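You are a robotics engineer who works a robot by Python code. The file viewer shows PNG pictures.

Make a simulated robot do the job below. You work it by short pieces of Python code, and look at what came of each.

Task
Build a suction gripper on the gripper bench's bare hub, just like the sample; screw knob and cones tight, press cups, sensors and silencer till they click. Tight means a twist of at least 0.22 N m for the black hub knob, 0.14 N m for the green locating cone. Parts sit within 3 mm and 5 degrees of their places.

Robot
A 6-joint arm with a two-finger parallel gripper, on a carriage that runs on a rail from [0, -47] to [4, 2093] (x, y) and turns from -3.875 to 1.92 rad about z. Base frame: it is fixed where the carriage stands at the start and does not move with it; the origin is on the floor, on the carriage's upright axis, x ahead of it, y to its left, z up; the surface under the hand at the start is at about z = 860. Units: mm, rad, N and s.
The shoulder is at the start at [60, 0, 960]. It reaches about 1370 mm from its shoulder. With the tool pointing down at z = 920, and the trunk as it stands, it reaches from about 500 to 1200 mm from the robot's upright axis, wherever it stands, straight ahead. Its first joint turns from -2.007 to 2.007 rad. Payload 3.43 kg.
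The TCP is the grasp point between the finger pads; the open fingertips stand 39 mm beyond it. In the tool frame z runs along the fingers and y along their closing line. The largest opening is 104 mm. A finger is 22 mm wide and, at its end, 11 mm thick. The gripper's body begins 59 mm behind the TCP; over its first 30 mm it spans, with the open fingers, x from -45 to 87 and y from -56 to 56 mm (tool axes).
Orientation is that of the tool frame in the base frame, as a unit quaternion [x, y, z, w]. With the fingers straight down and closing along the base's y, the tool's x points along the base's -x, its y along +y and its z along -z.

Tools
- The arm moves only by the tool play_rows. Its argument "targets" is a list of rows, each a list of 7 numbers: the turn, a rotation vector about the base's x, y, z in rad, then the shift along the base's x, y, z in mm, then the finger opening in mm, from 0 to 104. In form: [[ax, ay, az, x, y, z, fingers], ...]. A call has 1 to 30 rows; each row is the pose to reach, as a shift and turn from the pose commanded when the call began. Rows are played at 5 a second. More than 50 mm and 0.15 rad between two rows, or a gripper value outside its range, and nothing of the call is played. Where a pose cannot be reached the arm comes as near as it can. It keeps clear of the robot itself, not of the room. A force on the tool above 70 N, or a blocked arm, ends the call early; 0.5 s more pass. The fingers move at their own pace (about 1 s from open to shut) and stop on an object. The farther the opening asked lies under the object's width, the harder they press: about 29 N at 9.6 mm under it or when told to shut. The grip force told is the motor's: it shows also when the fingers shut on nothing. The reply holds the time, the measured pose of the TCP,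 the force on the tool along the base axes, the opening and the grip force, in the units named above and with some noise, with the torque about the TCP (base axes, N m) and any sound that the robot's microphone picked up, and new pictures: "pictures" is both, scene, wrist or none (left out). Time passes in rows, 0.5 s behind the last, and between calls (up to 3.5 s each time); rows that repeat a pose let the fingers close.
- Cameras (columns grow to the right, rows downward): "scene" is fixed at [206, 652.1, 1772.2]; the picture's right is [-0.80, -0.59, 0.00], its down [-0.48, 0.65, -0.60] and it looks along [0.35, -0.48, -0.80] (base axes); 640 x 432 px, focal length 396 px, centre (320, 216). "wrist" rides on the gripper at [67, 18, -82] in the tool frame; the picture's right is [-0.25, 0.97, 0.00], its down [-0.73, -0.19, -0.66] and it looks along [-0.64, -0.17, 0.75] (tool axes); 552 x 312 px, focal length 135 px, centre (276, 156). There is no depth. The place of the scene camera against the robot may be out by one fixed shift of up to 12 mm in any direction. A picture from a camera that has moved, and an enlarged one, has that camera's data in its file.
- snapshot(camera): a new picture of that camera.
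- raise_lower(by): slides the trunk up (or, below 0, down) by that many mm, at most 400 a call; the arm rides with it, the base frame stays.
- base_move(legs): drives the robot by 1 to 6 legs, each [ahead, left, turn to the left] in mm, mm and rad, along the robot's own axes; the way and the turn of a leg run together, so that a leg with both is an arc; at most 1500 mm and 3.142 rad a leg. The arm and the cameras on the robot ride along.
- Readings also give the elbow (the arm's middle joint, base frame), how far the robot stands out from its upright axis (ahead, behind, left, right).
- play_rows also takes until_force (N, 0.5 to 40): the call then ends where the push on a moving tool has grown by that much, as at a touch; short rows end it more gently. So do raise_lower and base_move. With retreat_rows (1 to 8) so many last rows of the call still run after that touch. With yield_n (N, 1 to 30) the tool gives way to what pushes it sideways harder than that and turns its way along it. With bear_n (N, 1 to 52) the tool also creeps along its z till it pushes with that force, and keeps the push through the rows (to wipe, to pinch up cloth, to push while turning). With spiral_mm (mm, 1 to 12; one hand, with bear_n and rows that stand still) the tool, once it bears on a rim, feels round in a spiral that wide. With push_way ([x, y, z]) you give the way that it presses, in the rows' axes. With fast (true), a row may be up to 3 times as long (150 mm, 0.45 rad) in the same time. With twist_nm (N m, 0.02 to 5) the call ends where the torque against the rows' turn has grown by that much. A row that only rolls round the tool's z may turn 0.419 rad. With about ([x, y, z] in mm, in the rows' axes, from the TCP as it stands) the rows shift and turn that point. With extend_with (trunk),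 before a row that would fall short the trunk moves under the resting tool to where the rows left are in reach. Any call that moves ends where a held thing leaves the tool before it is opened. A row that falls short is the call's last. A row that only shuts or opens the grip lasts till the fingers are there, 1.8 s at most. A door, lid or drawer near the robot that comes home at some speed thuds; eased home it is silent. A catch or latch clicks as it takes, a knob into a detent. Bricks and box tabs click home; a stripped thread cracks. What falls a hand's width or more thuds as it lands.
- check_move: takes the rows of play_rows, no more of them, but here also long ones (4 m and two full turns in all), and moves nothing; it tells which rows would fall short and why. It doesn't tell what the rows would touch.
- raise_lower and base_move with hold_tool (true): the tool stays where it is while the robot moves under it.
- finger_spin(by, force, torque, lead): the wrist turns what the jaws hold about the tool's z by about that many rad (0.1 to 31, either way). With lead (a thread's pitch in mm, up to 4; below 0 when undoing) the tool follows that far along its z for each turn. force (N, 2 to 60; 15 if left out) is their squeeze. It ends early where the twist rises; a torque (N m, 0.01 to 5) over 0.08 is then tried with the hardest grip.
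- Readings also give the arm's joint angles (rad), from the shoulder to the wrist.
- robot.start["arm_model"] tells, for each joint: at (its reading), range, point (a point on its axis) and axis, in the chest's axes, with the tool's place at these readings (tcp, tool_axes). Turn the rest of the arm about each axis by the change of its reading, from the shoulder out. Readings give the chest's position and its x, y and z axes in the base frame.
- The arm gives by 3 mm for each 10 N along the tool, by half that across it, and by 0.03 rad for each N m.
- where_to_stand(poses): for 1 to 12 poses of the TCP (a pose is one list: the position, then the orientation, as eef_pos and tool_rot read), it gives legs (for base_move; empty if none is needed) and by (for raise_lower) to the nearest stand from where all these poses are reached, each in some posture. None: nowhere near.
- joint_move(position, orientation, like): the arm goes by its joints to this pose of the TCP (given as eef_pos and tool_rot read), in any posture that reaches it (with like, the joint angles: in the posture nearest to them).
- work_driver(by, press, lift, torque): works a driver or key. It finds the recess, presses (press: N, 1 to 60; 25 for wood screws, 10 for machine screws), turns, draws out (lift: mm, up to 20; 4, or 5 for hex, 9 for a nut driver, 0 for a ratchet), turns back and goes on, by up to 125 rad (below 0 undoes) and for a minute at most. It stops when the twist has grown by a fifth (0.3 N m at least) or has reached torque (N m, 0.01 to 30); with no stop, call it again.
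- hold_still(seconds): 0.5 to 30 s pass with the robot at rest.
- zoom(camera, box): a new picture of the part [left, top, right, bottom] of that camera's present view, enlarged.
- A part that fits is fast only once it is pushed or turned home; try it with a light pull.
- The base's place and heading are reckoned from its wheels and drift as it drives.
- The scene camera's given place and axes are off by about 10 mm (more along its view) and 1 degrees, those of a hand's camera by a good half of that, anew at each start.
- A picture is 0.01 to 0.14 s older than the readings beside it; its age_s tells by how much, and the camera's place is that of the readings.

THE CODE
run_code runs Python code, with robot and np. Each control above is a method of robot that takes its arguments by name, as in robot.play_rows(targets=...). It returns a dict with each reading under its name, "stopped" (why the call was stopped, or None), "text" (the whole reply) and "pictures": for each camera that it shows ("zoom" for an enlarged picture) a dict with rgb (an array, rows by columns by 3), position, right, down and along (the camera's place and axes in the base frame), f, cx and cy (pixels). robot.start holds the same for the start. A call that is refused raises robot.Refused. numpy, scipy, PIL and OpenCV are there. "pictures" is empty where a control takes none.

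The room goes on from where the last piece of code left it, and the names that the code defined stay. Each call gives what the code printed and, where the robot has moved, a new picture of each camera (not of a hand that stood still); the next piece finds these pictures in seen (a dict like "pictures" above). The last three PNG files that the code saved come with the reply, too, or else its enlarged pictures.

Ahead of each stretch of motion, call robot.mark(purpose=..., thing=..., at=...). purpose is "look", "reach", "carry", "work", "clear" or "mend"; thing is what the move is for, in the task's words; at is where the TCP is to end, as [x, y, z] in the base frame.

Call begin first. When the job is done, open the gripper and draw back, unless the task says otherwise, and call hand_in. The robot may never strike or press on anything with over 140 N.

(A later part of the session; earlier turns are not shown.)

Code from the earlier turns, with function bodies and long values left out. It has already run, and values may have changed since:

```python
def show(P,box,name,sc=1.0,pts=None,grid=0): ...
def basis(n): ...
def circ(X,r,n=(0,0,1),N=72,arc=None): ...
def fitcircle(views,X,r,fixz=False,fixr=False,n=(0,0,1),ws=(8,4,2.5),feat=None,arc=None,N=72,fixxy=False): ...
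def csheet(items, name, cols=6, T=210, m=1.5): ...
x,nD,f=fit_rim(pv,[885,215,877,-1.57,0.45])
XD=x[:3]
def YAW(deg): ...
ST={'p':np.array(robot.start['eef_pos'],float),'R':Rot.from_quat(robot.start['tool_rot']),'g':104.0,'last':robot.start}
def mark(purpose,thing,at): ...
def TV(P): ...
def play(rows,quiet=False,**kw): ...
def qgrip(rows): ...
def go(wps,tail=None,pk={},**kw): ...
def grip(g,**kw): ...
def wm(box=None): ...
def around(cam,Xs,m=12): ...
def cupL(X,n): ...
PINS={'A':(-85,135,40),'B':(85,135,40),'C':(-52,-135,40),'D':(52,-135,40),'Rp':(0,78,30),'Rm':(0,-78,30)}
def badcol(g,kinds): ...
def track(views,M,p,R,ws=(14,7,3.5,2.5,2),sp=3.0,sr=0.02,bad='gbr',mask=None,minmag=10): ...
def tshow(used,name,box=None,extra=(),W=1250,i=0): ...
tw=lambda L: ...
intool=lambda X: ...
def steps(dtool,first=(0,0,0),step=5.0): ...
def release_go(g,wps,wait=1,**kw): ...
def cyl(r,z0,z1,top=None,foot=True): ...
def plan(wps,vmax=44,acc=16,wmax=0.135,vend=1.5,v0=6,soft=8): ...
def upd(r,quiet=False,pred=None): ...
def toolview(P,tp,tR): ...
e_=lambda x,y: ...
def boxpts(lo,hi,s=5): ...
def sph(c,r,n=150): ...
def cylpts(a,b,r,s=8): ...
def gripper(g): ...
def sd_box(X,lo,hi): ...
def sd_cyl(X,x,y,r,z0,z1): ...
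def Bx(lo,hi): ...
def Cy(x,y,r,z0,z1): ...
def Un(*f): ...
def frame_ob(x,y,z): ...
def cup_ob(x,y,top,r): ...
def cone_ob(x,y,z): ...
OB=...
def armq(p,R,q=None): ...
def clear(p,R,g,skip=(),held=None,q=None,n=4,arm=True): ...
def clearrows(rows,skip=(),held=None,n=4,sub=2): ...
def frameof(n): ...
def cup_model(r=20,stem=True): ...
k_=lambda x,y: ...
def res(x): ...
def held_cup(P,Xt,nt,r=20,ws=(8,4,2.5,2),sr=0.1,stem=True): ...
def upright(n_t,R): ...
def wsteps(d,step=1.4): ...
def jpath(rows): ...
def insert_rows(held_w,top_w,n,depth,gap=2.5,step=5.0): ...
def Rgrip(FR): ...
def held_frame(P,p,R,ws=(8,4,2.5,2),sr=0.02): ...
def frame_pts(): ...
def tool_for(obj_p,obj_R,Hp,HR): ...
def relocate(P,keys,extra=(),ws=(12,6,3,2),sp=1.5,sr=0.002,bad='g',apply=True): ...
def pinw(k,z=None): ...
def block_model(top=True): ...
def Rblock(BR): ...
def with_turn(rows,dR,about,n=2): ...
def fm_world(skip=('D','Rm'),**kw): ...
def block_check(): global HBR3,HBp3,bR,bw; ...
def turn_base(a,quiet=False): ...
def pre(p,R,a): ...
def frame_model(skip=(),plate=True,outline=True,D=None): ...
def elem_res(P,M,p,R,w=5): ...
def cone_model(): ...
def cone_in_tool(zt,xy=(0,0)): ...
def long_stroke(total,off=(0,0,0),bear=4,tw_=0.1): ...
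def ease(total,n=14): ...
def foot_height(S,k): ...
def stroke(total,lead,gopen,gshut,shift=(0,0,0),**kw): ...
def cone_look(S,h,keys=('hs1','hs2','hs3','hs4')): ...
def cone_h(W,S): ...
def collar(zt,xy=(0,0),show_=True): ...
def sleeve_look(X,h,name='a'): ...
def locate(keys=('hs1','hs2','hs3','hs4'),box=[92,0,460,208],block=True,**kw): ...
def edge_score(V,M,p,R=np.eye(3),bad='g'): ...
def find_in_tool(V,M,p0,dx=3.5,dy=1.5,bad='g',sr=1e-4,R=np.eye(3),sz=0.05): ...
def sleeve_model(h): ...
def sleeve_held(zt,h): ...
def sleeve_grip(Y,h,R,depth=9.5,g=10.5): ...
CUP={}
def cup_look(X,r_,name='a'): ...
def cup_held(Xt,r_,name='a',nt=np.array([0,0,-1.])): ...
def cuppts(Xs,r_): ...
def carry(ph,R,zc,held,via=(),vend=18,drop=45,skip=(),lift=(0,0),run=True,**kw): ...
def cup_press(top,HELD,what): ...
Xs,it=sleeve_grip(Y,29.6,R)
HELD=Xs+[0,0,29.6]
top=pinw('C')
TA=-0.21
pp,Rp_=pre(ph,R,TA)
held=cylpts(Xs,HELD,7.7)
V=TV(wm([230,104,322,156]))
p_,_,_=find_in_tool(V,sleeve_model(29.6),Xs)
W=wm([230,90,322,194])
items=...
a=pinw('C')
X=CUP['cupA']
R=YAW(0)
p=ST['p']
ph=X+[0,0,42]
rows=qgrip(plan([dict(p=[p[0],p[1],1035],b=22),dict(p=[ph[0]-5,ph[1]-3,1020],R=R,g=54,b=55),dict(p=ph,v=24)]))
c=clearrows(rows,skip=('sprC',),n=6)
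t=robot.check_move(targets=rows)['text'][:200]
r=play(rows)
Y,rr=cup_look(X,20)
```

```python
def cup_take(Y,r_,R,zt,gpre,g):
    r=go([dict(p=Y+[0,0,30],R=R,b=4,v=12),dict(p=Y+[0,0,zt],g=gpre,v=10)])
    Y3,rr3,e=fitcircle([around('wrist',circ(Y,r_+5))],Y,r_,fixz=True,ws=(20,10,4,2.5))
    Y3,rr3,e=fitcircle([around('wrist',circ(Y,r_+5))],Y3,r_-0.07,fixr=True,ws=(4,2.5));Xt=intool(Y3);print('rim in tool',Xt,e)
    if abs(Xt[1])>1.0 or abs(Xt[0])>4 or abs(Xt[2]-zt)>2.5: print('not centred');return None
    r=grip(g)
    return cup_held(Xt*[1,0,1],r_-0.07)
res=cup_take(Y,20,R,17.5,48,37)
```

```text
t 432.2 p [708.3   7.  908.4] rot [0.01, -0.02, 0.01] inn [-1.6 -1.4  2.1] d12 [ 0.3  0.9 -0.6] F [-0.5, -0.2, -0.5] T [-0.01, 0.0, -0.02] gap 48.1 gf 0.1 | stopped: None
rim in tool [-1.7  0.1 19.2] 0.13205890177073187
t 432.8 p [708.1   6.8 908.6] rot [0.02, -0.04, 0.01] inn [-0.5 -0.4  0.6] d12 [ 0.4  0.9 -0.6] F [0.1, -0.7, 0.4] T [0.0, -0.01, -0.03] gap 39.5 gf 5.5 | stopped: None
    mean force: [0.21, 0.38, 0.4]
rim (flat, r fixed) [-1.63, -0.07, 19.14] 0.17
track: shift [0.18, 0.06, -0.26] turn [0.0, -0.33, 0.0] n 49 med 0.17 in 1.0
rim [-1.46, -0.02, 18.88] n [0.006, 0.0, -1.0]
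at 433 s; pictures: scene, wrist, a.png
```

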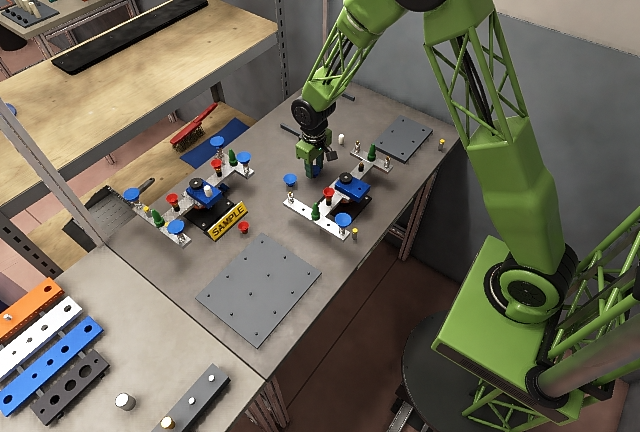

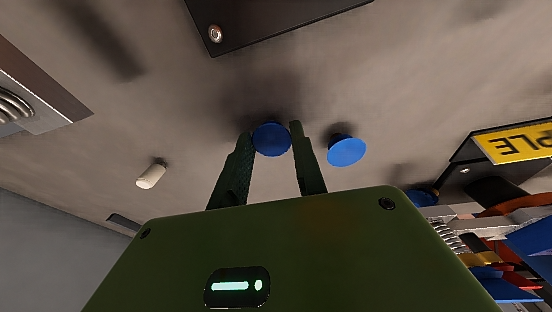

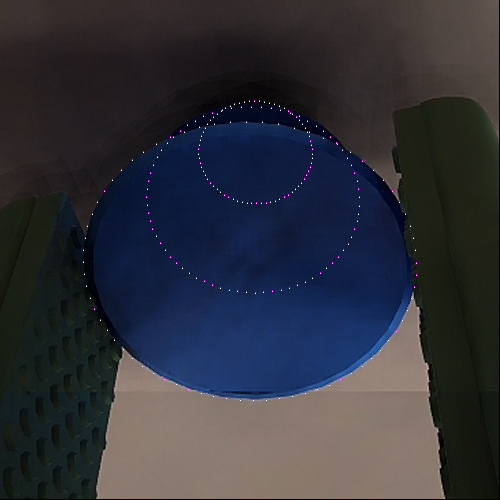

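```python
del OB['cupA']
def cup_to(pin,Xs,r_,R,zc,drop,what,**kw):
    HELD=Xs+[0,0,30];top=pinw(pin); ph=top+[0,0,4.5]-R.apply(HELD)
    mark('carry',what,ph-[0,0,14])
    r=carry(ph,R,zc,cuppts(Xs,r_),drop=drop,**kw)
    W,u=locate()
    print('pin top in tool',intool(top),'HELD',HELD)
    p_,q_,n_=cup_held(Xs,r_-0.07,'b');h=PINS[pin][2]
    csheet([('',W,[circ(top-[0,0,h],7.7),circ(top-[0,0,10.4],7.7),circ(top-[0,0,3],3.9),circ(tw(HELD),8),circ(tw(Xs),r_)])],'a',cols=1,T=700,m=1.3)
    return top,HELD
Xs=np.array([-1.55,0,19.0])
top,HELD=cup_to('C',Xs,20,YAW(0),1058,30,'blue cup')
```

```text
12 [(4.5, 'frame', 'held', 12), (7.0, 'table', 'held', 1), (14.7, 'sprC', 'held', 12), (22.7, 'coneM', 'held', 8), (29.0, 'cupB', 'fingers', 1)] every row is in reach
t 435.5 p [ 521.3  -95.4 1026.5] rot [0.02, -0.01, 0.03] inn [ 0.1  1.6 -0.2] d12 [-1.  -0.1 -0.1] F [-0.4, 0.7, 0.3] T [-0.02, 0.04, 0.03] gap 39.5 gf 5.5 | stopped: None
track: shift [0.02, -1.16, -0.79] turn [0.02, -0.12, 0.12] n 289 med 0.5 in 0.79
tool at [ 521.3  -94.2 1027.3]
pin top in tool [-1.6 -2.4 54.1] HELD [-1.6  0.  49. ]
rim (flat, r fixed) [-1.73, -0.04, 19.19] 0.18
track: shift [0.16, 0.04, -0.18] turn [-0.03, -0.49, -0.0] n 40 med 0.2 in 1.0
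rim [-1.57, -0.0, 19.02] n [0.009, -0.001, -1.0]
at 436 s; pictures: scene, wrist, b.png, a.png
```

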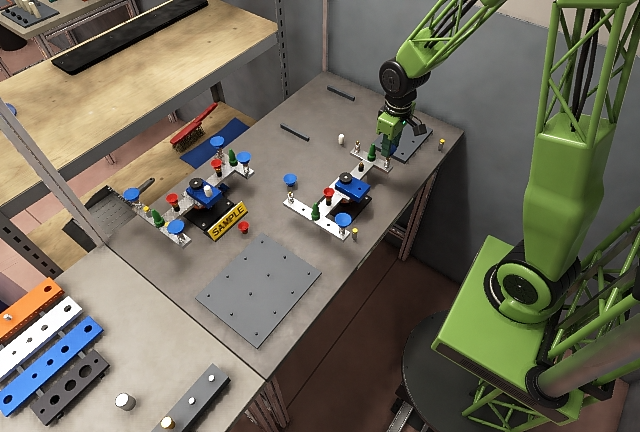

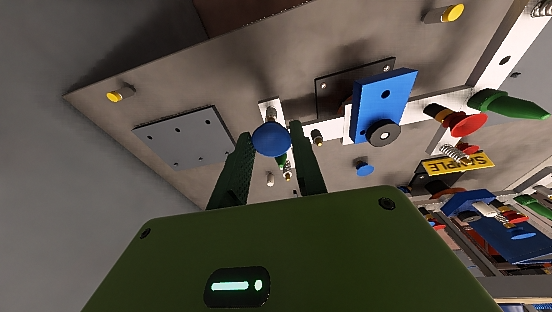

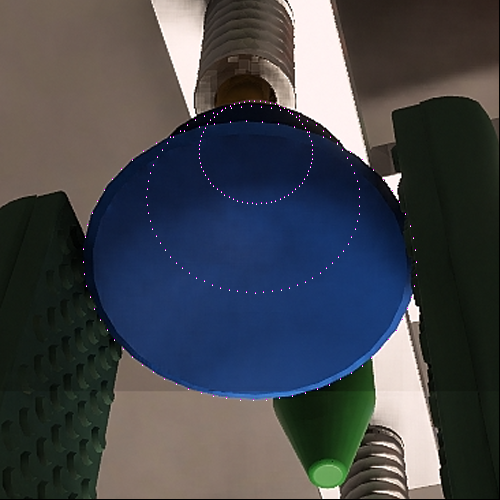

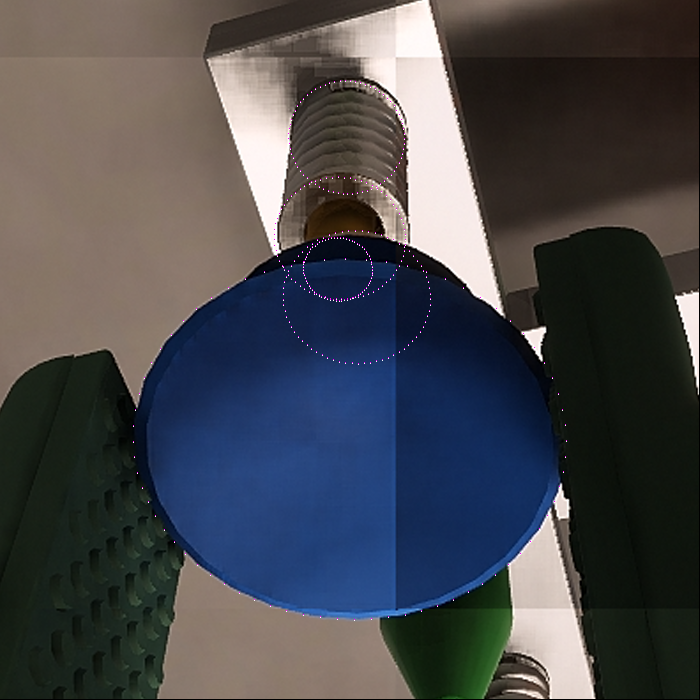

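```python
r=cup_press(top,HELD,'blue cup')
if r and 'snap' in r['text']:
    r=play([[0,0,0,0,0,z,float(ST['g'])] for z in (1.5,3,4,4,4)])
p_,q_,n_=cup_held(Xs-[0,0,1.5],19.93,'b')
```

```text
t 437.3 p [ 521.2  -97.1 1019.7] rot [0.14, -0.09, 0.08] inn None d12 [-0.6 -1.3 -0.2] F [-0.6, 0.2, -1.3] T [0.02, 0.02, 0.04] gap 39.5 gf 4.9 | stopped: stopped in row 6: the force on the tool changed by as much as was asked; the commanded pose now lies on the row's line, as far along as the tool got
depth 2.5
stopped early
rim (flat, r fixed) [-2.4, -0.07, 19.78] 0.35
track: shift [0.35, -0.08, -0.54] turn [-1.13, 0.32, 0.0] n 39 med 0.22 in 0.92
rim [-2.04, -0.15, 19.24] n [-0.006, -0.02, -1.0]
at 437 s; pictures: scene, wrist, b.png
```

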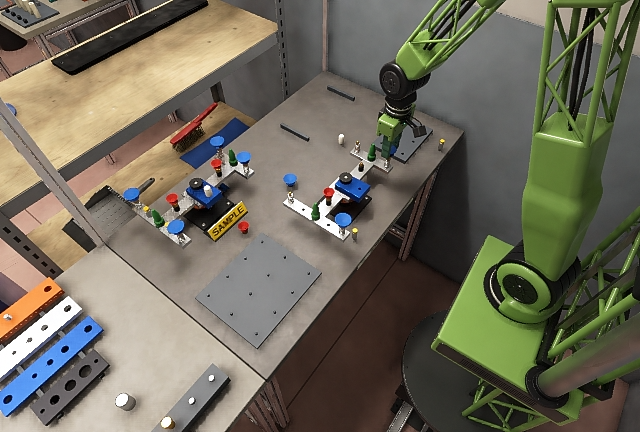

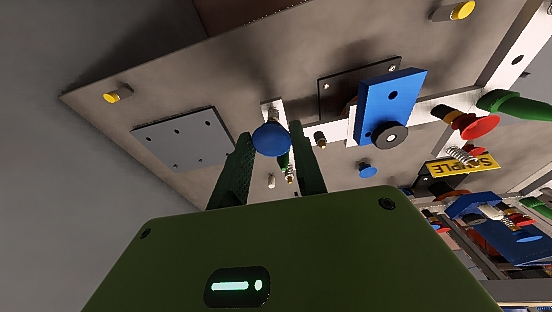

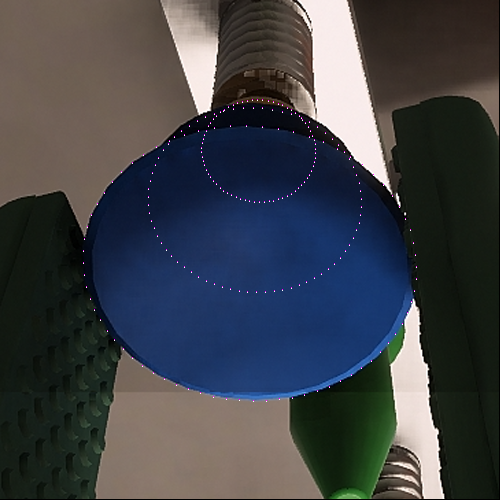

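```python
W,u=locate()
print('pin top in tool',intool(top),'HELD',HELD, 'depth',top[2]-tw(HELD)[2])
csheet([('',W,[circ(top-[0,0,40],7.7),circ(top-[0,0,10.4],7.7),circ(top-[0,0,3],3.9),circ(tw(HELD),8),circ(tw(Xs),20)])],'a',cols=1,T=700,m=1.3)
Sc=around('scene',[top+[0,0,40],top-[0,0,40],top+[30,30,0],top-[30,30,0]]);show(Sc,Sc['box'],'b',1.3);
```

```text
track: shift [-0.48, 0.43, -0.02] turn [0.05, -0.17, 0.16] n 260 med 0.49 in 0.78
tool at [ 521.7  -97.5 1019.7]
pin top in tool [-1.2  0.8 46.5] HELD [-1.6  0.  49. ] depth 2.468772378065296
at 437 s; pictures: a.png, b.png
```

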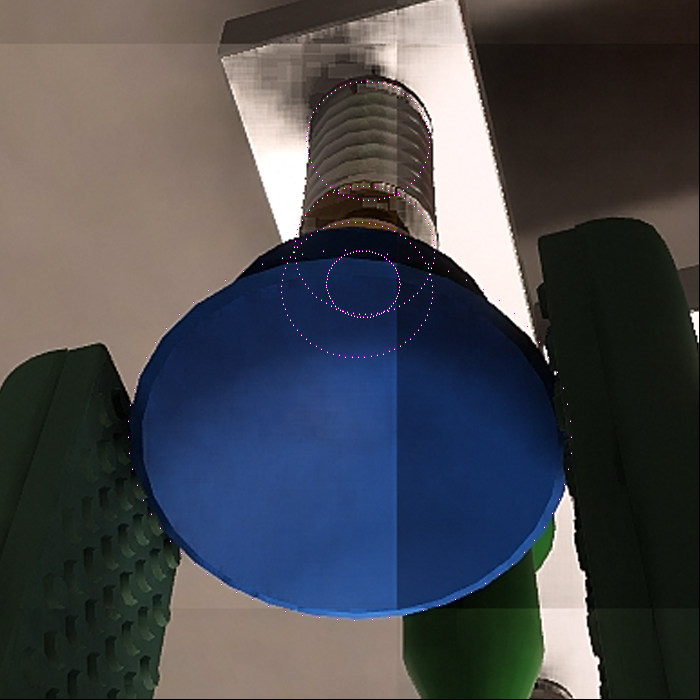

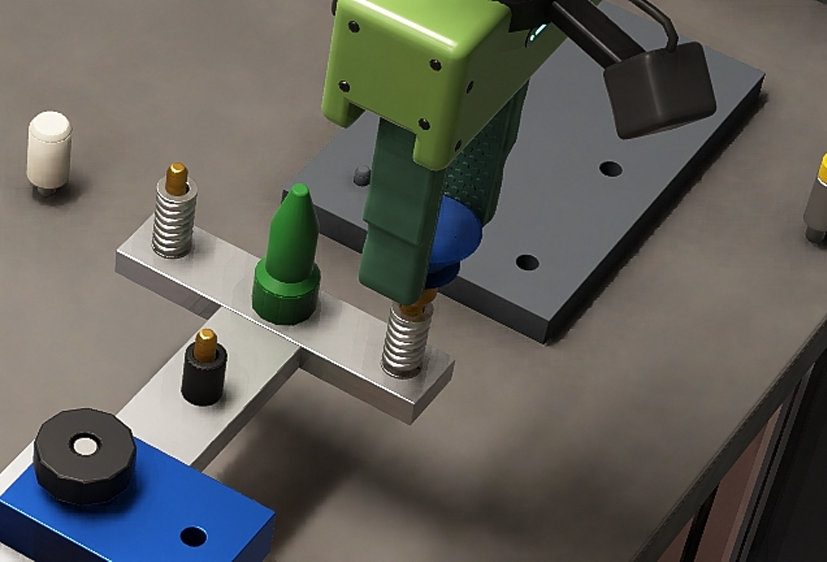

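```python
g=float(ST['g']);d=top[2]-tw(HELD)[2];lat=(top-tw(HELD))*[1,1,0]*0.8
mark('work','blue cup',ST['p']-[0,0,10-d])
zs=[1.5,3.3,5.1]+list(np.linspace(6.4,15.3-d,6))
r=play([[0,0,0,*map(float,lat[:2]),-float(z),g] for z in zs],until_force=14)
if 'snap' in r['text']:
    r=play([[0,0,0,0,0,z,g] for z in (1.5,3,4,4,4)])
p_,q_,n_=cup_held(Xs-[0,0,1.5],19.93,'b')
```

```text
t 439.5 p [ 521.4  -97.  1008.1] rot [0.17, 0.02, 0.01] inn [ 0.2 -0.3  2.9] d12 [-0.6  0.2 -0.5] F [0.0, 5.8, 7.3] T [0.14, 0.0, 0.05] gap 39.2 gf 4.9 | stopped: None
    heard: snap
t 440.5 p [ 521.5  -97.1 1011.2] rot [0.19, 0.0, 0.06] inn [ 0.1 -0.2 -2.3] d12 [-0.6  0.1 -0.5] F [1.0, 5.7, -3.9] T [0.05, 0.02, 0.05] gap 39.2 gf 5.2 | stopped: None
    mean force: [0.28, 5.65, -3.6]
rim (flat, r fixed) [-2.64, -0.29, 17.65] 0.35
track: shift [0.24, 0.16, -0.79] turn [0.74, -1.48, -0.02] n 49 med 0.42 in 0.9
rim [-2.4, -0.13, 16.86] n [0.026, 0.013, -1.0]
at 441 s; pictures: scene, wrist, b.png
```

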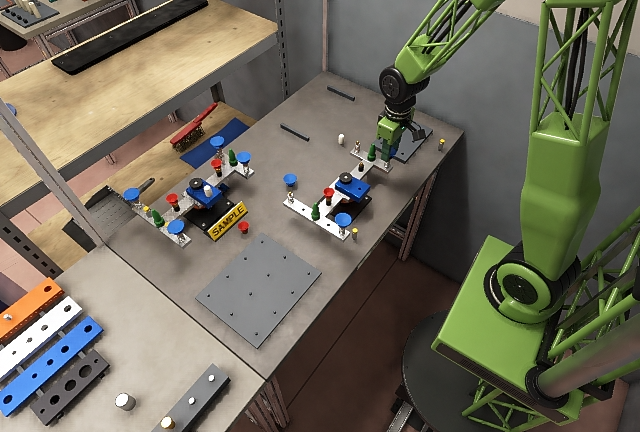

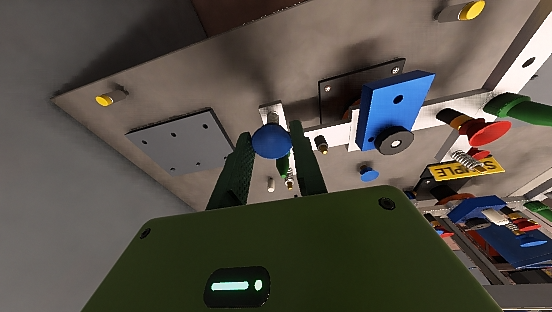

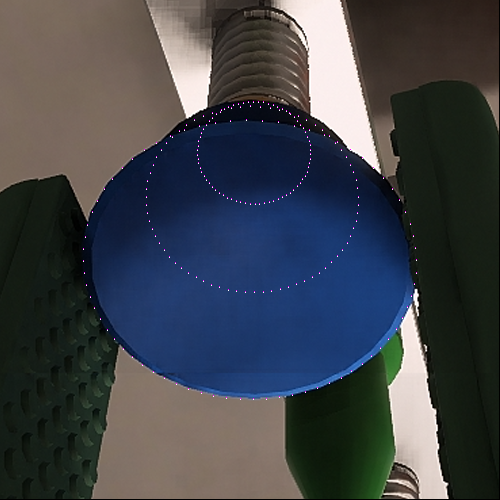

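```python
def cup_release(pin,r_,g,what):
    mark('clear',what,ST['p']+[0,0,40]); r=grip(g)
    a=pinw(pin); OB['cupOn'+pin]=cup_ob(a[0],a[1],a[2]+20.8,r_)
    W,u=locate()
    X=a+[0,0,20];Y3,rr3,e=fitcircle([around('wrist',circ(X,r_+5))],X,r_-0.07,fixr=True,ws=(10,4,2.5));print('rim',Y3,'wanted',X)
cup_release('C',20,52,'blue cup')
X=CUP['cupB']; R=YAW(0); p=ST['p']
ph=X+[0,0,42]
rows=qgrip(plan([dict(p=[p[0],p[1],1052],b=16),dict(p=[ph[0]-25,ph[1]-20,1030],R=R,g=52,b=70),dict(p=ph+[0,0,25],b=15),dict(p=ph,v=22)]))
c=clearrows(rows,n=6);t=robot.check_move(targets=rows)['text'][:200];print(len(rows),c,t)
print(clear(X+[0,0,17],R,54)[0])
assert c[0][0]>4 and 'every row' in t
mark('reach','blue cup',X+[0,0,17.5]); r=play(rows)
Y,rr=cup_look(X,20)
```

```text
t 441.5 p [ 521.4  -97.1 1010.8] rot [0.17, -0.03, 0.08] inn [-0.4 -0.1 -1.4] d12 [ 0.6  0.5 -0.4] F [0.3, 0.2, -0.1] T [0.01, 0.01, 0.0] gap 52.3 gf 0.0 | stopped: None
    mean force: [-0.17, 0.47, -0.37]
track: shift [0.52, -0.66, 1.3] turn [0.07, -0.1, 0.09] n 261 med 0.45 in 0.77
tool at [ 520.9  -96.4 1009.5]
rim [522.6 -96.4 993.7] wanted [522.7 -96.6 993.2]
13 [(5.7, 'cupOnC', 'fingers', 1), (13.5, 'cupB', 'fingers', 13), (25.4, 'coneM', 'fingers', 4), (25.7, 'frame', 'fingers', 1), (29.7, 'sprC', 'fingers', 1), (42.7, 'table', 'fingers', 13)] every row is in reach
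[(6.7, 'cupB', 'fingers'), (17.4, 'table', 'fingers'), (50.3, 'sample top', 'body'), (57.1, 'frame', 'cam')]
t 444.6 p [744.5  79.2 932.3] rot [0.03, -0.04, 0.03] inn [-0.3  0.   1. ] d12 [ 0.4 -1.2 -0.7] F [0.0, 0.0, -0.5] T [0.02, 0.05, 0.02] gap 52.3 gf 0.2 | stopped: None
found [745.4  79.9 889.5] r 19.99 e 0.13 in tool [-0.9  0.7 42.8]
at 445 s; pictures: scene, wrist, a.png
```

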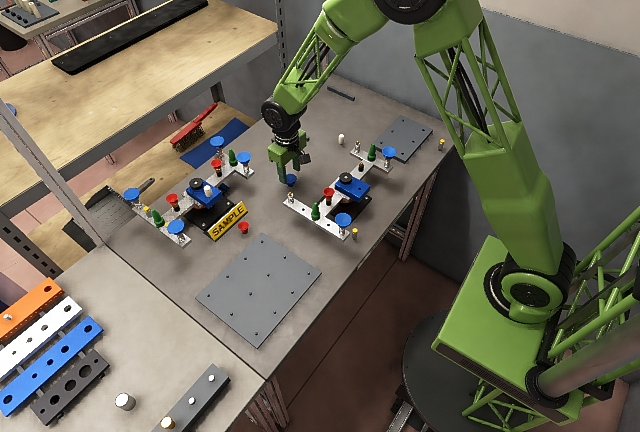

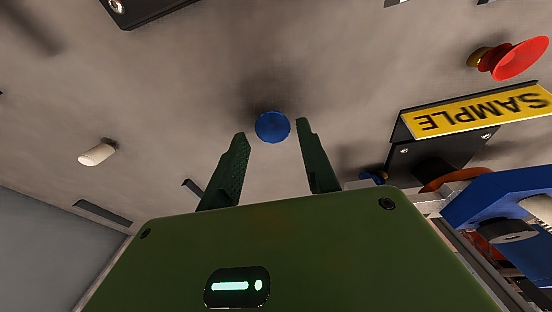

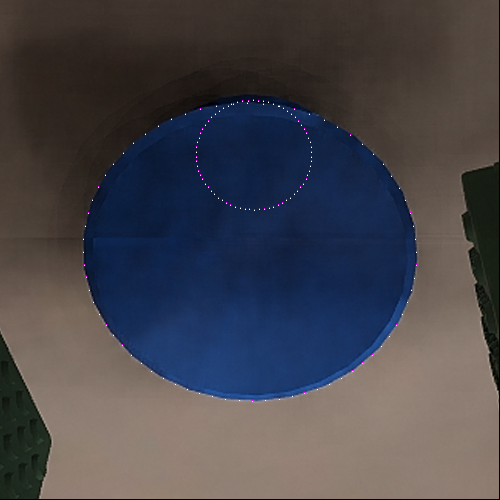

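```python
WD1=around('wrist',np.vstack(cupL(XD,np.array(nD,float))),m=20)
csheet([('',WD1,cupL(XD,np.array(nD,float)))],'b',cols=1,T=600,m=2.2)
res=cup_take(Y,20,R,17.5,48,37)
WD2=around('wrist',np.vstack(cupL(XD,np.array(nD,float))),m=20)
csheet([('',WD2,cupL(XD,np.array(nD,float)))],'c',cols=1,T=600,m=2.2)
```

```text
t 445.7 p [745.4  79.3 906.9] rot [-0.1, -0.1, 0.03] inn [ 0.  -0.8 -0.2] d12 [ 0.1 -0.1 -0.3] F [0.7, -0.5, -0.1] T [0.01, 0.02, 0.0] gap 48.0 gf 0.1 | stopped: None
rim in tool [ 0.5  0.6 16.8] 0.11076271517254041
t 446.3 p [745.4  79.2 906.9] rot [-0.17, -0.16, 0.05] inn [ 0.  -0.3 -0.1] d12 [ 0.1 -0.1 -0.3] F [-0.1, -0.5, -0.4] T [0.0, -0.01, 0.0] gap 39.6 gf 5.6 | stopped: None
    mean force: [-0.21, 0.1, 0.08]
rim (flat, r fixed) [0.24, -0.07, 17.0] 0.17
track: shift [0.26, 0.08, -0.35] turn [-0.41, -0.35, -0.0] n 45 med 0.12 in 1.0
rim [0.5, 0.02, 16.66] n [0.006, -0.007, -1.0]
at 446 s; pictures: scene, wrist, b.png, a.png, c.png
```

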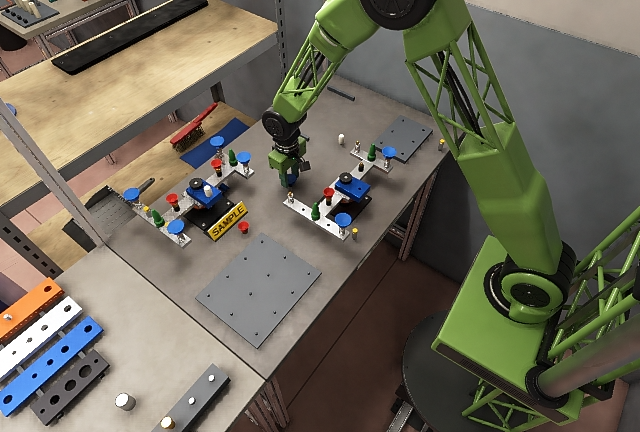

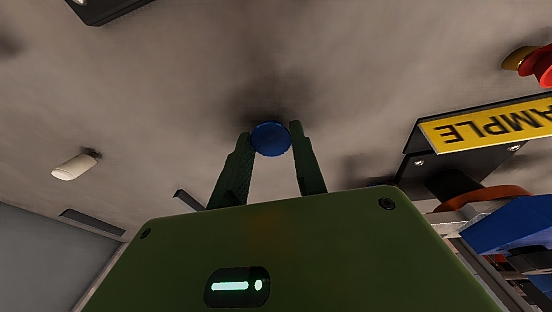

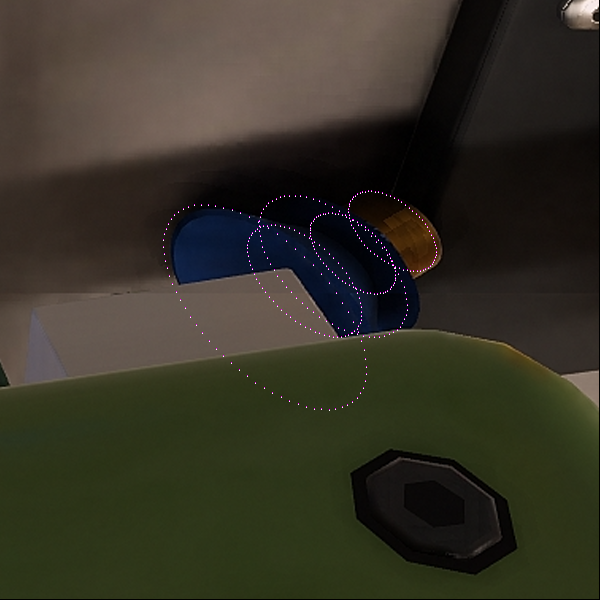

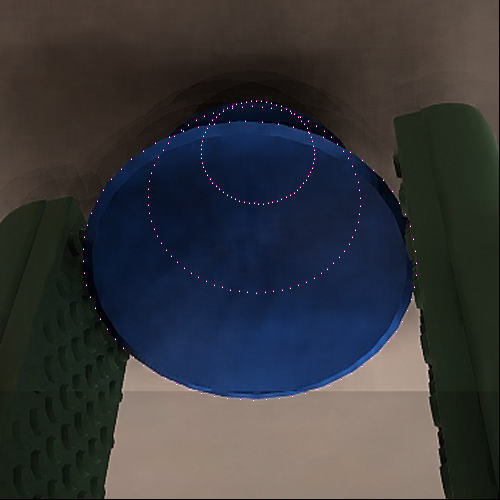

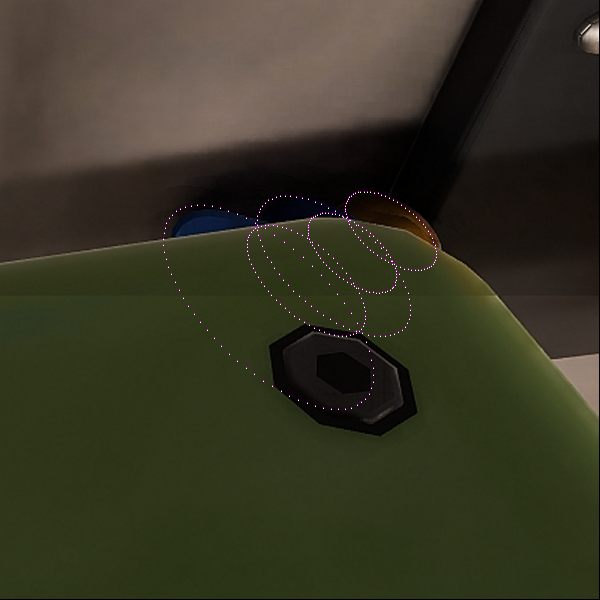

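```python
del OB['cupB']
a=pinw('D'); OB['sprD']=Cy(a[0],a[1],7.7,933,963)
Xs=np.array([0.35,0,16.85])
top,HELD=cup_to('D',Xs,20,YAW(0),1025,22,'blue cup')
```

```text
11 [(4.5, 'frame', 'held', 11), (7.4, 'table', 'held', 1), (14.7, 'sprD', 'held', 11), (29.5, 'coneM', 'held', 11), (49.7, 'sample top', 'body', 1)] every row is in reach
t 449.0 p [ 628.3  -96.3 1024.4] rot [-0.05, 0.06, 0.03] inn [ 1.5  1.1 -0.2] d12 [-0.2  1.1 -0.7] F [0.1, 0.7, -1.4] T [-0.02, -0.02, 0.01] gap 39.6 gf 5.8 | stopped: None
track: shift [0.88, 0.11, -0.64] turn [-0.04, 0.11, 0.03] n 163 med 0.44 in 0.73
tool at [ 627.4  -96.4 1025. ]
pin top in tool [ 0.7 -0.8 51.8] HELD [ 0.3  0.  46.9]
rim (flat, r fixed) [0.27, -0.09, 16.94] 0.21
track: shift [0.27, 0.09, -0.39] turn [-0.6, -0.28, -0.0] n 46 med 0.24 in 1.0
rim [0.54, -0.0, 16.56] n [0.005, -0.011, -1.0]
at 449 s; pictures: scene, wrist, b.png, a.png
```

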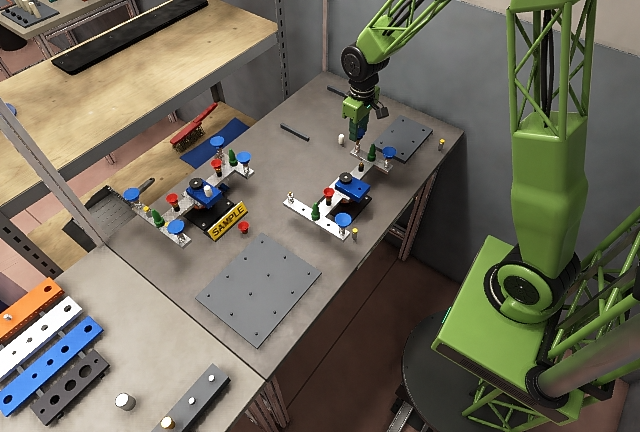

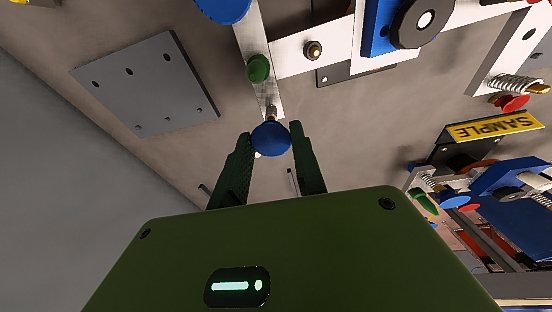

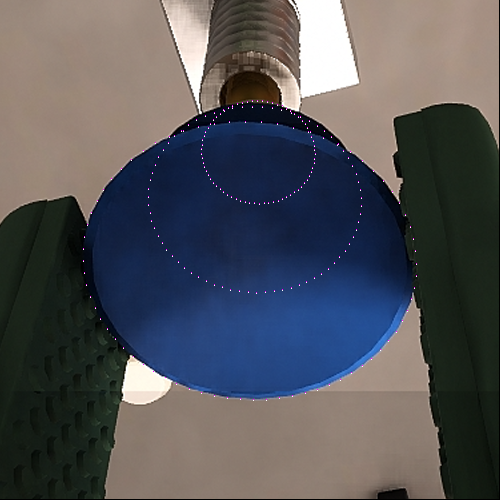

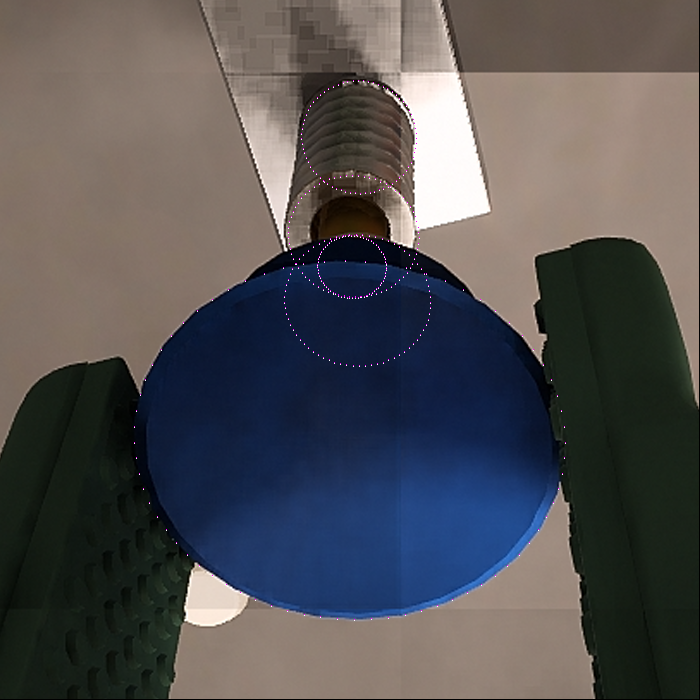

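```python
def cup_press(top,HELD,what,f1=5.5):
    g=float(ST['g'])
    r=play(insert_rows(tw(HELD),top,[0,0,1],7.5,gap=2.0,step=2.0),until_force=f1)
    d=top[2]-tw(HELD)[2];print('depth',round(d,1))
    if r['stopped'] is not None and d<6: print('stopped early');return False
    mark('work',what,ST['p']-[0,0,10-d])
    n=int(np.ceil((15.3-d)/1.2))
    r=play([[0,0,0,0,0,-(15.3-d)*i/n,g] for i in range(1,n+1)],until_force=14)
    return r
r=cup_press(top,HELD,'blue cup')
if r and 'snap' in r['text']:
    r=play([[0,0,0,0,0,z,float(ST['g'])] for z in (1.5,3,4,4,4)])
p_,q_,n_=cup_held(Xs-[0,0,1.5],19.93,'b')
```

```text
t 450.8 p [ 627.3  -97.4 1012.5] rot [-0.02, 0.04, 0.04] inn [ 0.7 -0.5 -0. ] d12 [ 0.8 -1.   0.3] F [0.5, 0.8, -0.5] T [0.01, -0.02, -0.01] gap 39.6 gf 6.2 | stopped: None
depth 7.5
t 452.5 p [ 627.7  -97.3 1005.6] rot [-0.03, 0.07, 0.07] inn [1.  0.2 2.1] d12 [-1.3 -0.1 -0. ] F [0.2, 5.5, 7.4] T [0.1, -0.01, 0.05] gap 39.6 gf 6.2 | stopped: None
    heard: snap
t 453.6 p [ 627.8  -97.3 1008.7] rot [-0.08, 0.11, 0.1] inn [ 0.2 -0.  -2.4] d12 [-0.1 -1.6 -0.5] F [2.4, 1.6, -6.0] T [0.0, -0.02, 0.04] gap 39.6 gf 6.2 | stopped: None
    mean force: [1.75, 2.11, -5.27]
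rim (flat, r fixed) [0.55, 0.09, 13.8] 0.18
track: shift [0.13, 0.05, -0.15] turn [-0.19, -0.44, 0.0] n 46 med 0.09 in 1.0
rim [0.68, 0.14, 13.65] n [0.008, -0.003, -1.0]
at 454 s; pictures: scene, wrist, b.png
```

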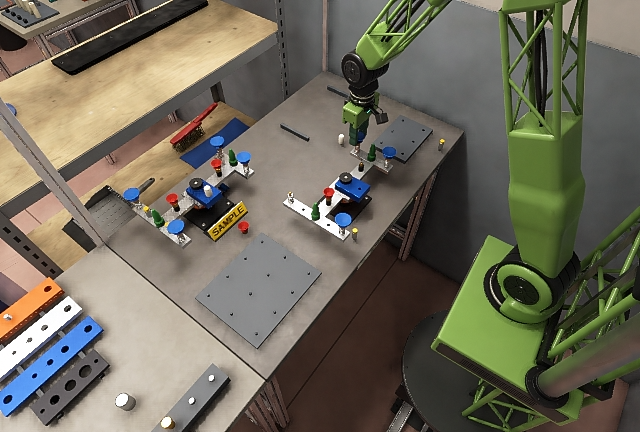

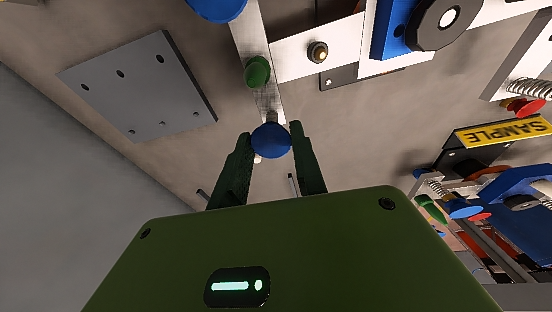

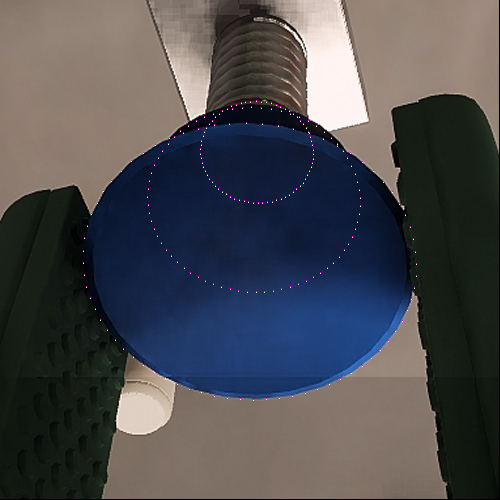

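```python
cup_release('D',20,52,'blue cup')
X=CUP['red1']; p=ST['p']
for yaw in (0,10,20,-10):
    print(yaw,clear(X+[0,0,16],YAW(yaw),44,n=5)[0])
R=YAW(0);ph=X+[0,0,42]
rows=qgrip(plan([dict(p=[p[0],p[1],1048],b=16),dict(p=[ph[0]-8,ph[1]-40,1025],R=R,g=44,b=60),dict(p=ph+[0,0,25],b=15),dict(p=ph,v=22)]))
c=clearrows(rows,n=6);t=robot.check_move(targets=rows+[[*rows[-1][:5],rows[-1][5]-27,44]])['text'][:300];print(len(rows),c,t)
```

```text
t 454.6 p [ 627.9  -97.3 1008.3] rot [-0.13, 0.13, 0.11] inn [ 0.2  0.1 -1.4] d12 [-0.  -1.7 -0.4] F [-0.4, 0.2, 0.9] T [-0.02, 0.01, 0.01] gap 52.0 gf 0.0 | stopped: None
    mean force: [0.0, 0.45, 0.29]
track: shift [1.02, -0.09, 0.73] turn [0.01, 0.09, 0.07] n 153 med 0.48 in 0.66
tool at [ 626.9  -97.2 1007.6]
rim [626.4 -97.2 993.5] wanted [626.7 -97.2 993.2]
0 [(7.0, 'red1', 'fingers'), (18.1, 'table', 'fingers'), (27.3, 'sign', 'fingers'), (30.9, 'tray', 'fingers'), (41.3, 'sample top', 'back')]
10 [(7.0, 'red1', 'fingers'), (18.1, 'table', 'fingers'), (20.7, 'sign', 'fingers'), (25.7, 'tray', 'fingers'), (38.4, 'sample top', 'back')]
20 [(7.0, 'red1', 'fingers'), (14.8, 'sign', 'fingers'), (18.1, 'table', 'fingers'), (21.1, 'tray', 'fingers'), (36.8, 'sample top', 'back')]
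-10 [(6.9, 'red1', 'fingers'), (18.1, 'table', 'fingers'), (20.7, 'sign', 'fingers'), (26.4, 'tray', 'fingers'), (38.4, 'sample top', 'back')]
15 [(6.0, 'cupOnD', 'fingers', 1), (15.2, 'red1', 'fingers', 15), (24.6, 'frame', 'fingers', 1), (27.6, 'sign', 'fingers', 15), (28.6, 'sprD', 'fingers', 1), (39.7, 'coneM', 'fingers', 1)] every row is in reach
at 455 s; pictures: scene, wrist, 1887_zoom.png, 1888_zoom.png, 1889_zoom.png
```

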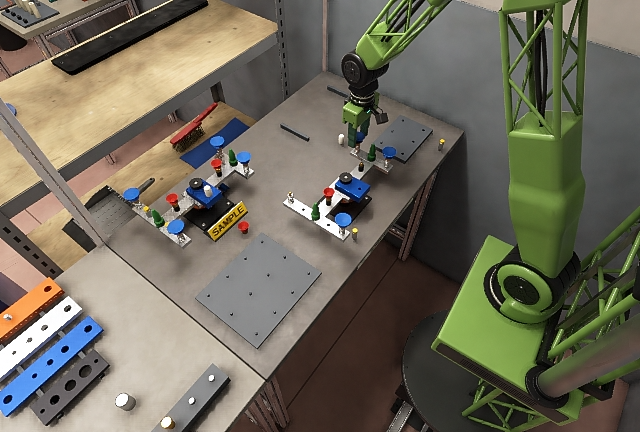

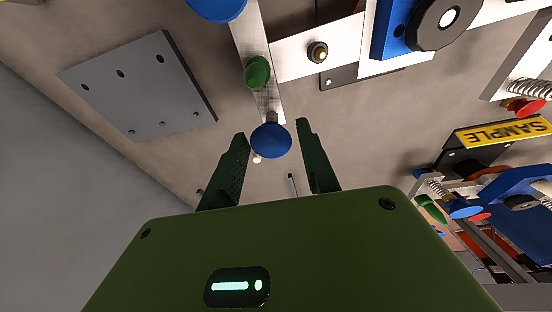

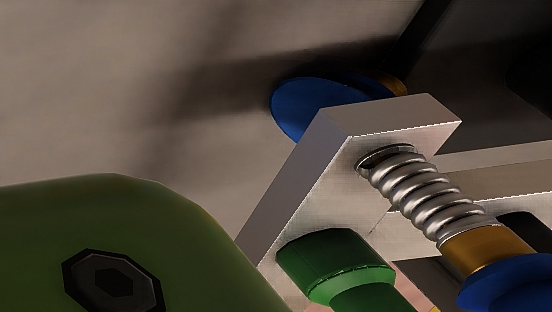

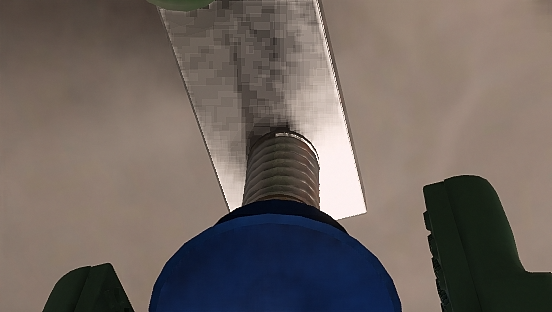

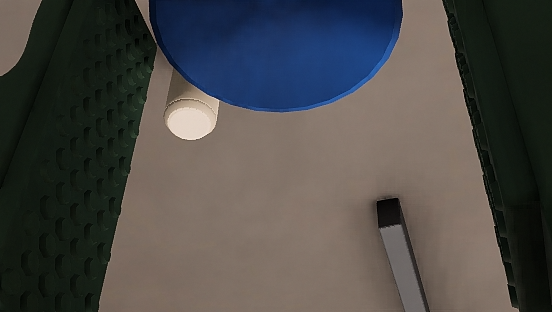

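```python
mark('reach','red cup',X+[0,0,16.5]); r=play(rows)
Y,rr=cup_look(X,15)
```

```text
t 457.9 p [737.7 287.4 933.1] rot [0.02, -0.04, 0.02] inn [ 1.6 -2.4  2. ] d12 [ 1.   0.1 -1.9] F [0.2, 0.3, 0.1] T [-0.01, 0.0, -0.02] gap 43.7 gf 0.0 | stopped: None
found [736.6 289.7 889.5] r 14.87 e 0.17 in tool [ 1.2  2.3 43.6]
at 458 s; pictures: scene, wrist, a.png
```

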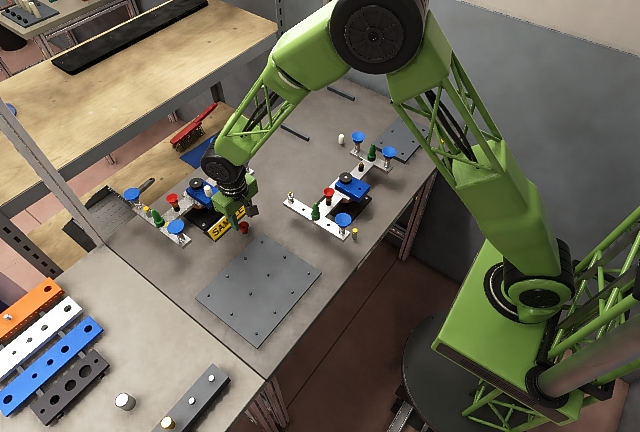

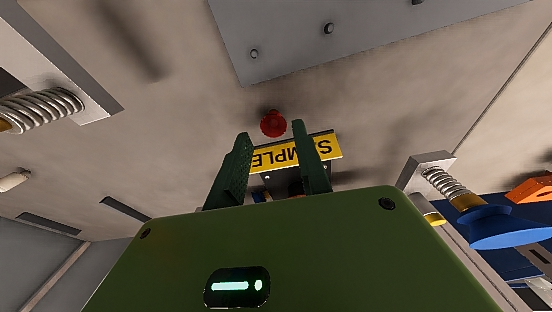

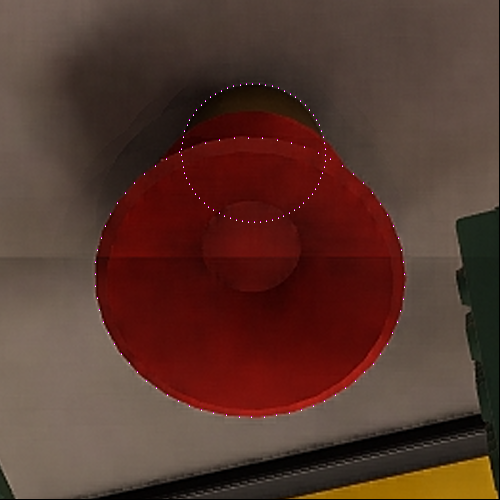

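```python
res=cup_take(Y,15,R,16.5,39,27)
```

```text
t 459.3 p [735.5 290.  905.8] rot [0.02, -0.02, 0.01] inn [-1.6  0.4 -0.3] d12 [-1.   0.9 -1.1] F [-0.6, -0.5, -0.9] T [-0.03, -0.01, 0.01] gap 38.8 gf 0.0 | stopped: None
rim in tool [-0.6 -1.2 16.7] 0.08744408301463008
not centred
at 459 s; pictures: scene, wrist, 1900_zoom.png, 1901_zoom.png, 1902_zoom.png
```

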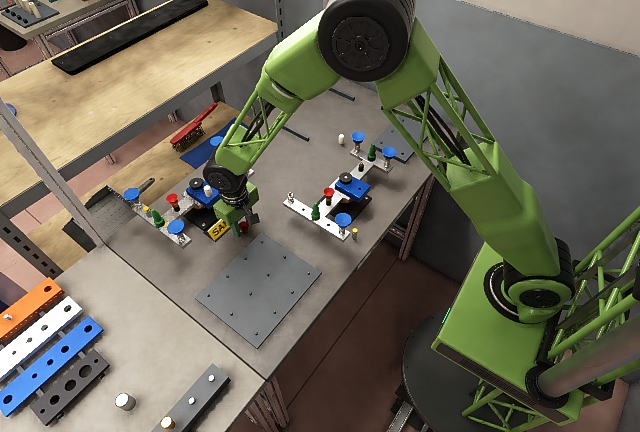

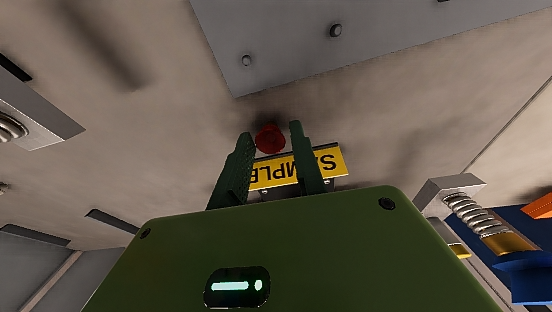

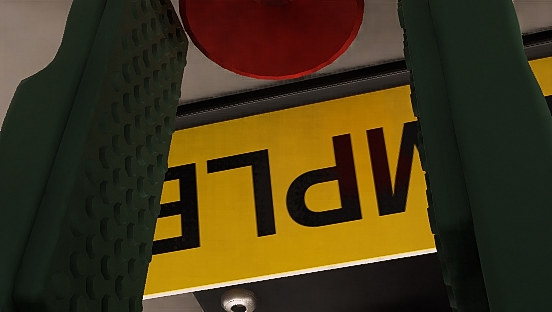

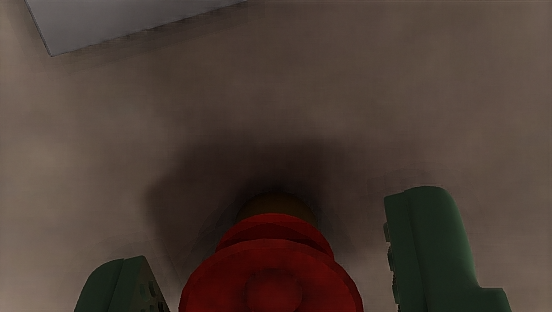

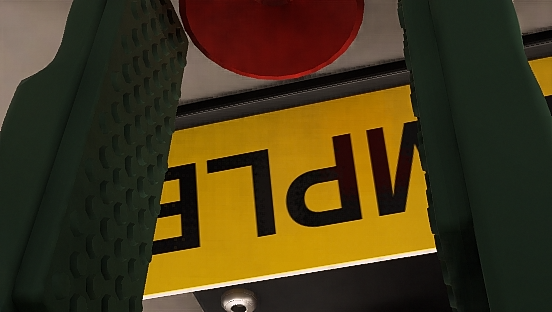

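```python
r=grip(27)
p_,q_,n_=cup_held(np.array([-0.6,0,16.7]),14.93)
V=TV(wm([230,104,322,208]))
b,rb,e=fitcircle([V],p_+[0,0,30],8,fixz=True,fixr=True,arc=(-1.2,1.2),ws=(5,3,2));print('stem bottom',b,e, basis((0,0,1)))
```

```text
t 459.9 p [735.2 290.  905.8] rot [0.04, -0.03, 0.02] inn [-0.5  0.1 -0. ] d12 [-1.   0.9 -1.1] F [0.2, -0.2, 0.9] T [0.0, 0.01, 0.02] gap 29.6 gf 5.8 | stopped: None
    mean force: [-0.16, -0.49, 0.27]
rim (flat, r fixed) [-0.91, -0.21, 16.24] 0.24
track: shift [0.18, 0.22, -0.17] turn [1.89, -0.65, -0.0] n 48 med 0.21 in 1.0
rim [-0.73, 0.01, 16.07] n [0.011, 0.033, -0.999]
stem bottom [-0.7 -0.9 46.2] 0.2714918956906083 (array([1., 0., 0.]), array([0., 1., 0.]), array([0., 0., 1.]))
at 460 s; pictures: scene, wrist, a.png
```

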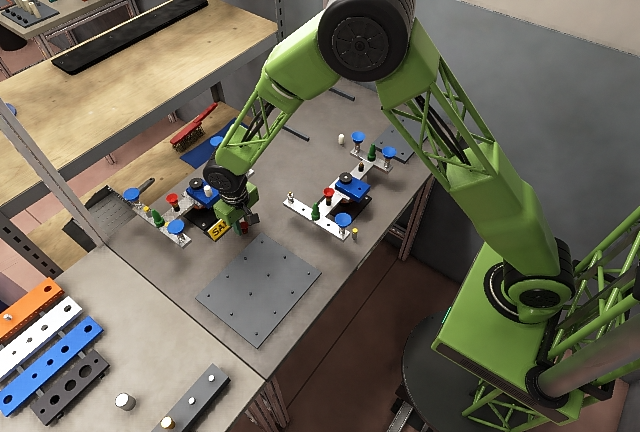

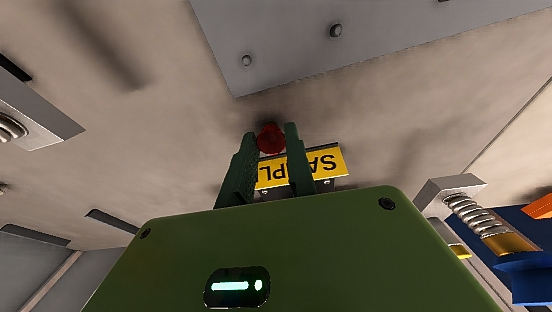

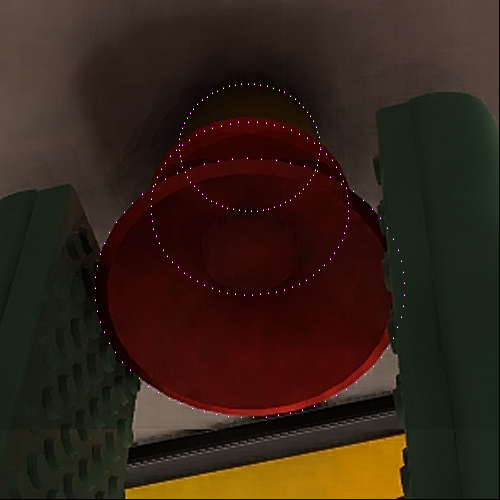

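```python
del OB['red1']
a=pinw('Rm'); OB['spaM']=Cy(a[0],a[1],7.7,933,953)
Xs=np.array([-0.8,-0.05,16.15]);nt=np.array([0,0.027,-1.]);nt/=np.linalg.norm(nt);HELD=Xs-30*nt
R=upright(nt,YAW(0));top=pinw('Rm'); ph=top+[0,0,4.5]-R.apply(HELD)
print(clear(ph-[0,0,17],R,40)[0])
mark('carry','red cup',ph-[0,0,14])
r=carry(ph,R,1044,cuppts(Xs,15),drop=30)
W,u=locate()
p_,q_,n_=cup_held(Xs,14.93,'b')
V=TV(wm([230,104,322,208]))
b,rb,e=fitcircle([V],HELD,8,fixz=True,fixr=True,arc=(-1.2,1.2),ws=(5,3,2));print('stem bottom',b,e)
print('pin top in tool',intool(top),'HELD',HELD,'world off',top-tw(HELD))
csheet([('',W,[circ(top-[0,0,30],7.7),circ(top-[0,0,10.4],7.7),circ(top-[0,0,3],3.9),circ(tw(HELD),8),circ(tw(Xs),15)])],'a',cols=1,T=700,m=1.3)
```

```text
[(15.3, 'coneM', 'fingers'), (17.0, 'frame', 'fingers'), (20.0, 'spaM', 'fingers'), (24.2, 'block', 'fingers')]
16 [(4.4, 'frame', 'held', 16), (6.5, 'table', 'held', 1), (14.5, 'spaM', 'held', 16), (23.9, 'sign', 'held', 1), (25.1, 'coneM', 'fingers', 16)] every row is in reach
t 463.5 p [ 575.5  -38.6 1013.2] rot [1.54, 0.02, 0.04] inn [ 1.6  2.2 -0.9] d12 [-1.  -0.  -0.4] F [-1.0, -0.1, -0.7] T [-0.01, 0.02, 0.0] gap 29.6 gf 6.1 | stopped: None
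track: shift [0.48, -0.74, 0.56] turn [0.16, 0.02, 0.05] n 289 med 0.49 in 0.79
tool at [ 575.   -37.8 1012.6]
rim (flat, r fixed) [-1.48, -0.46, 16.92] 0.16
track: shift [0.33, 0.33, -0.23] turn [2.03, -1.2, 0.0] n 45 med 0.24 in 1.0
rim [-1.15, -0.13, 16.69] n [0.021, 0.035, -0.999]
stem bottom [-0.8 -1.  46.1] 0.18906380200068157
pin top in tool [-0.  -3.3 49.3] HELD [-0.8 -0.9 46.1] world off [-0.8 -2.3 -3.2]
at 463 s; pictures: scene, wrist, b.png, a.png
```

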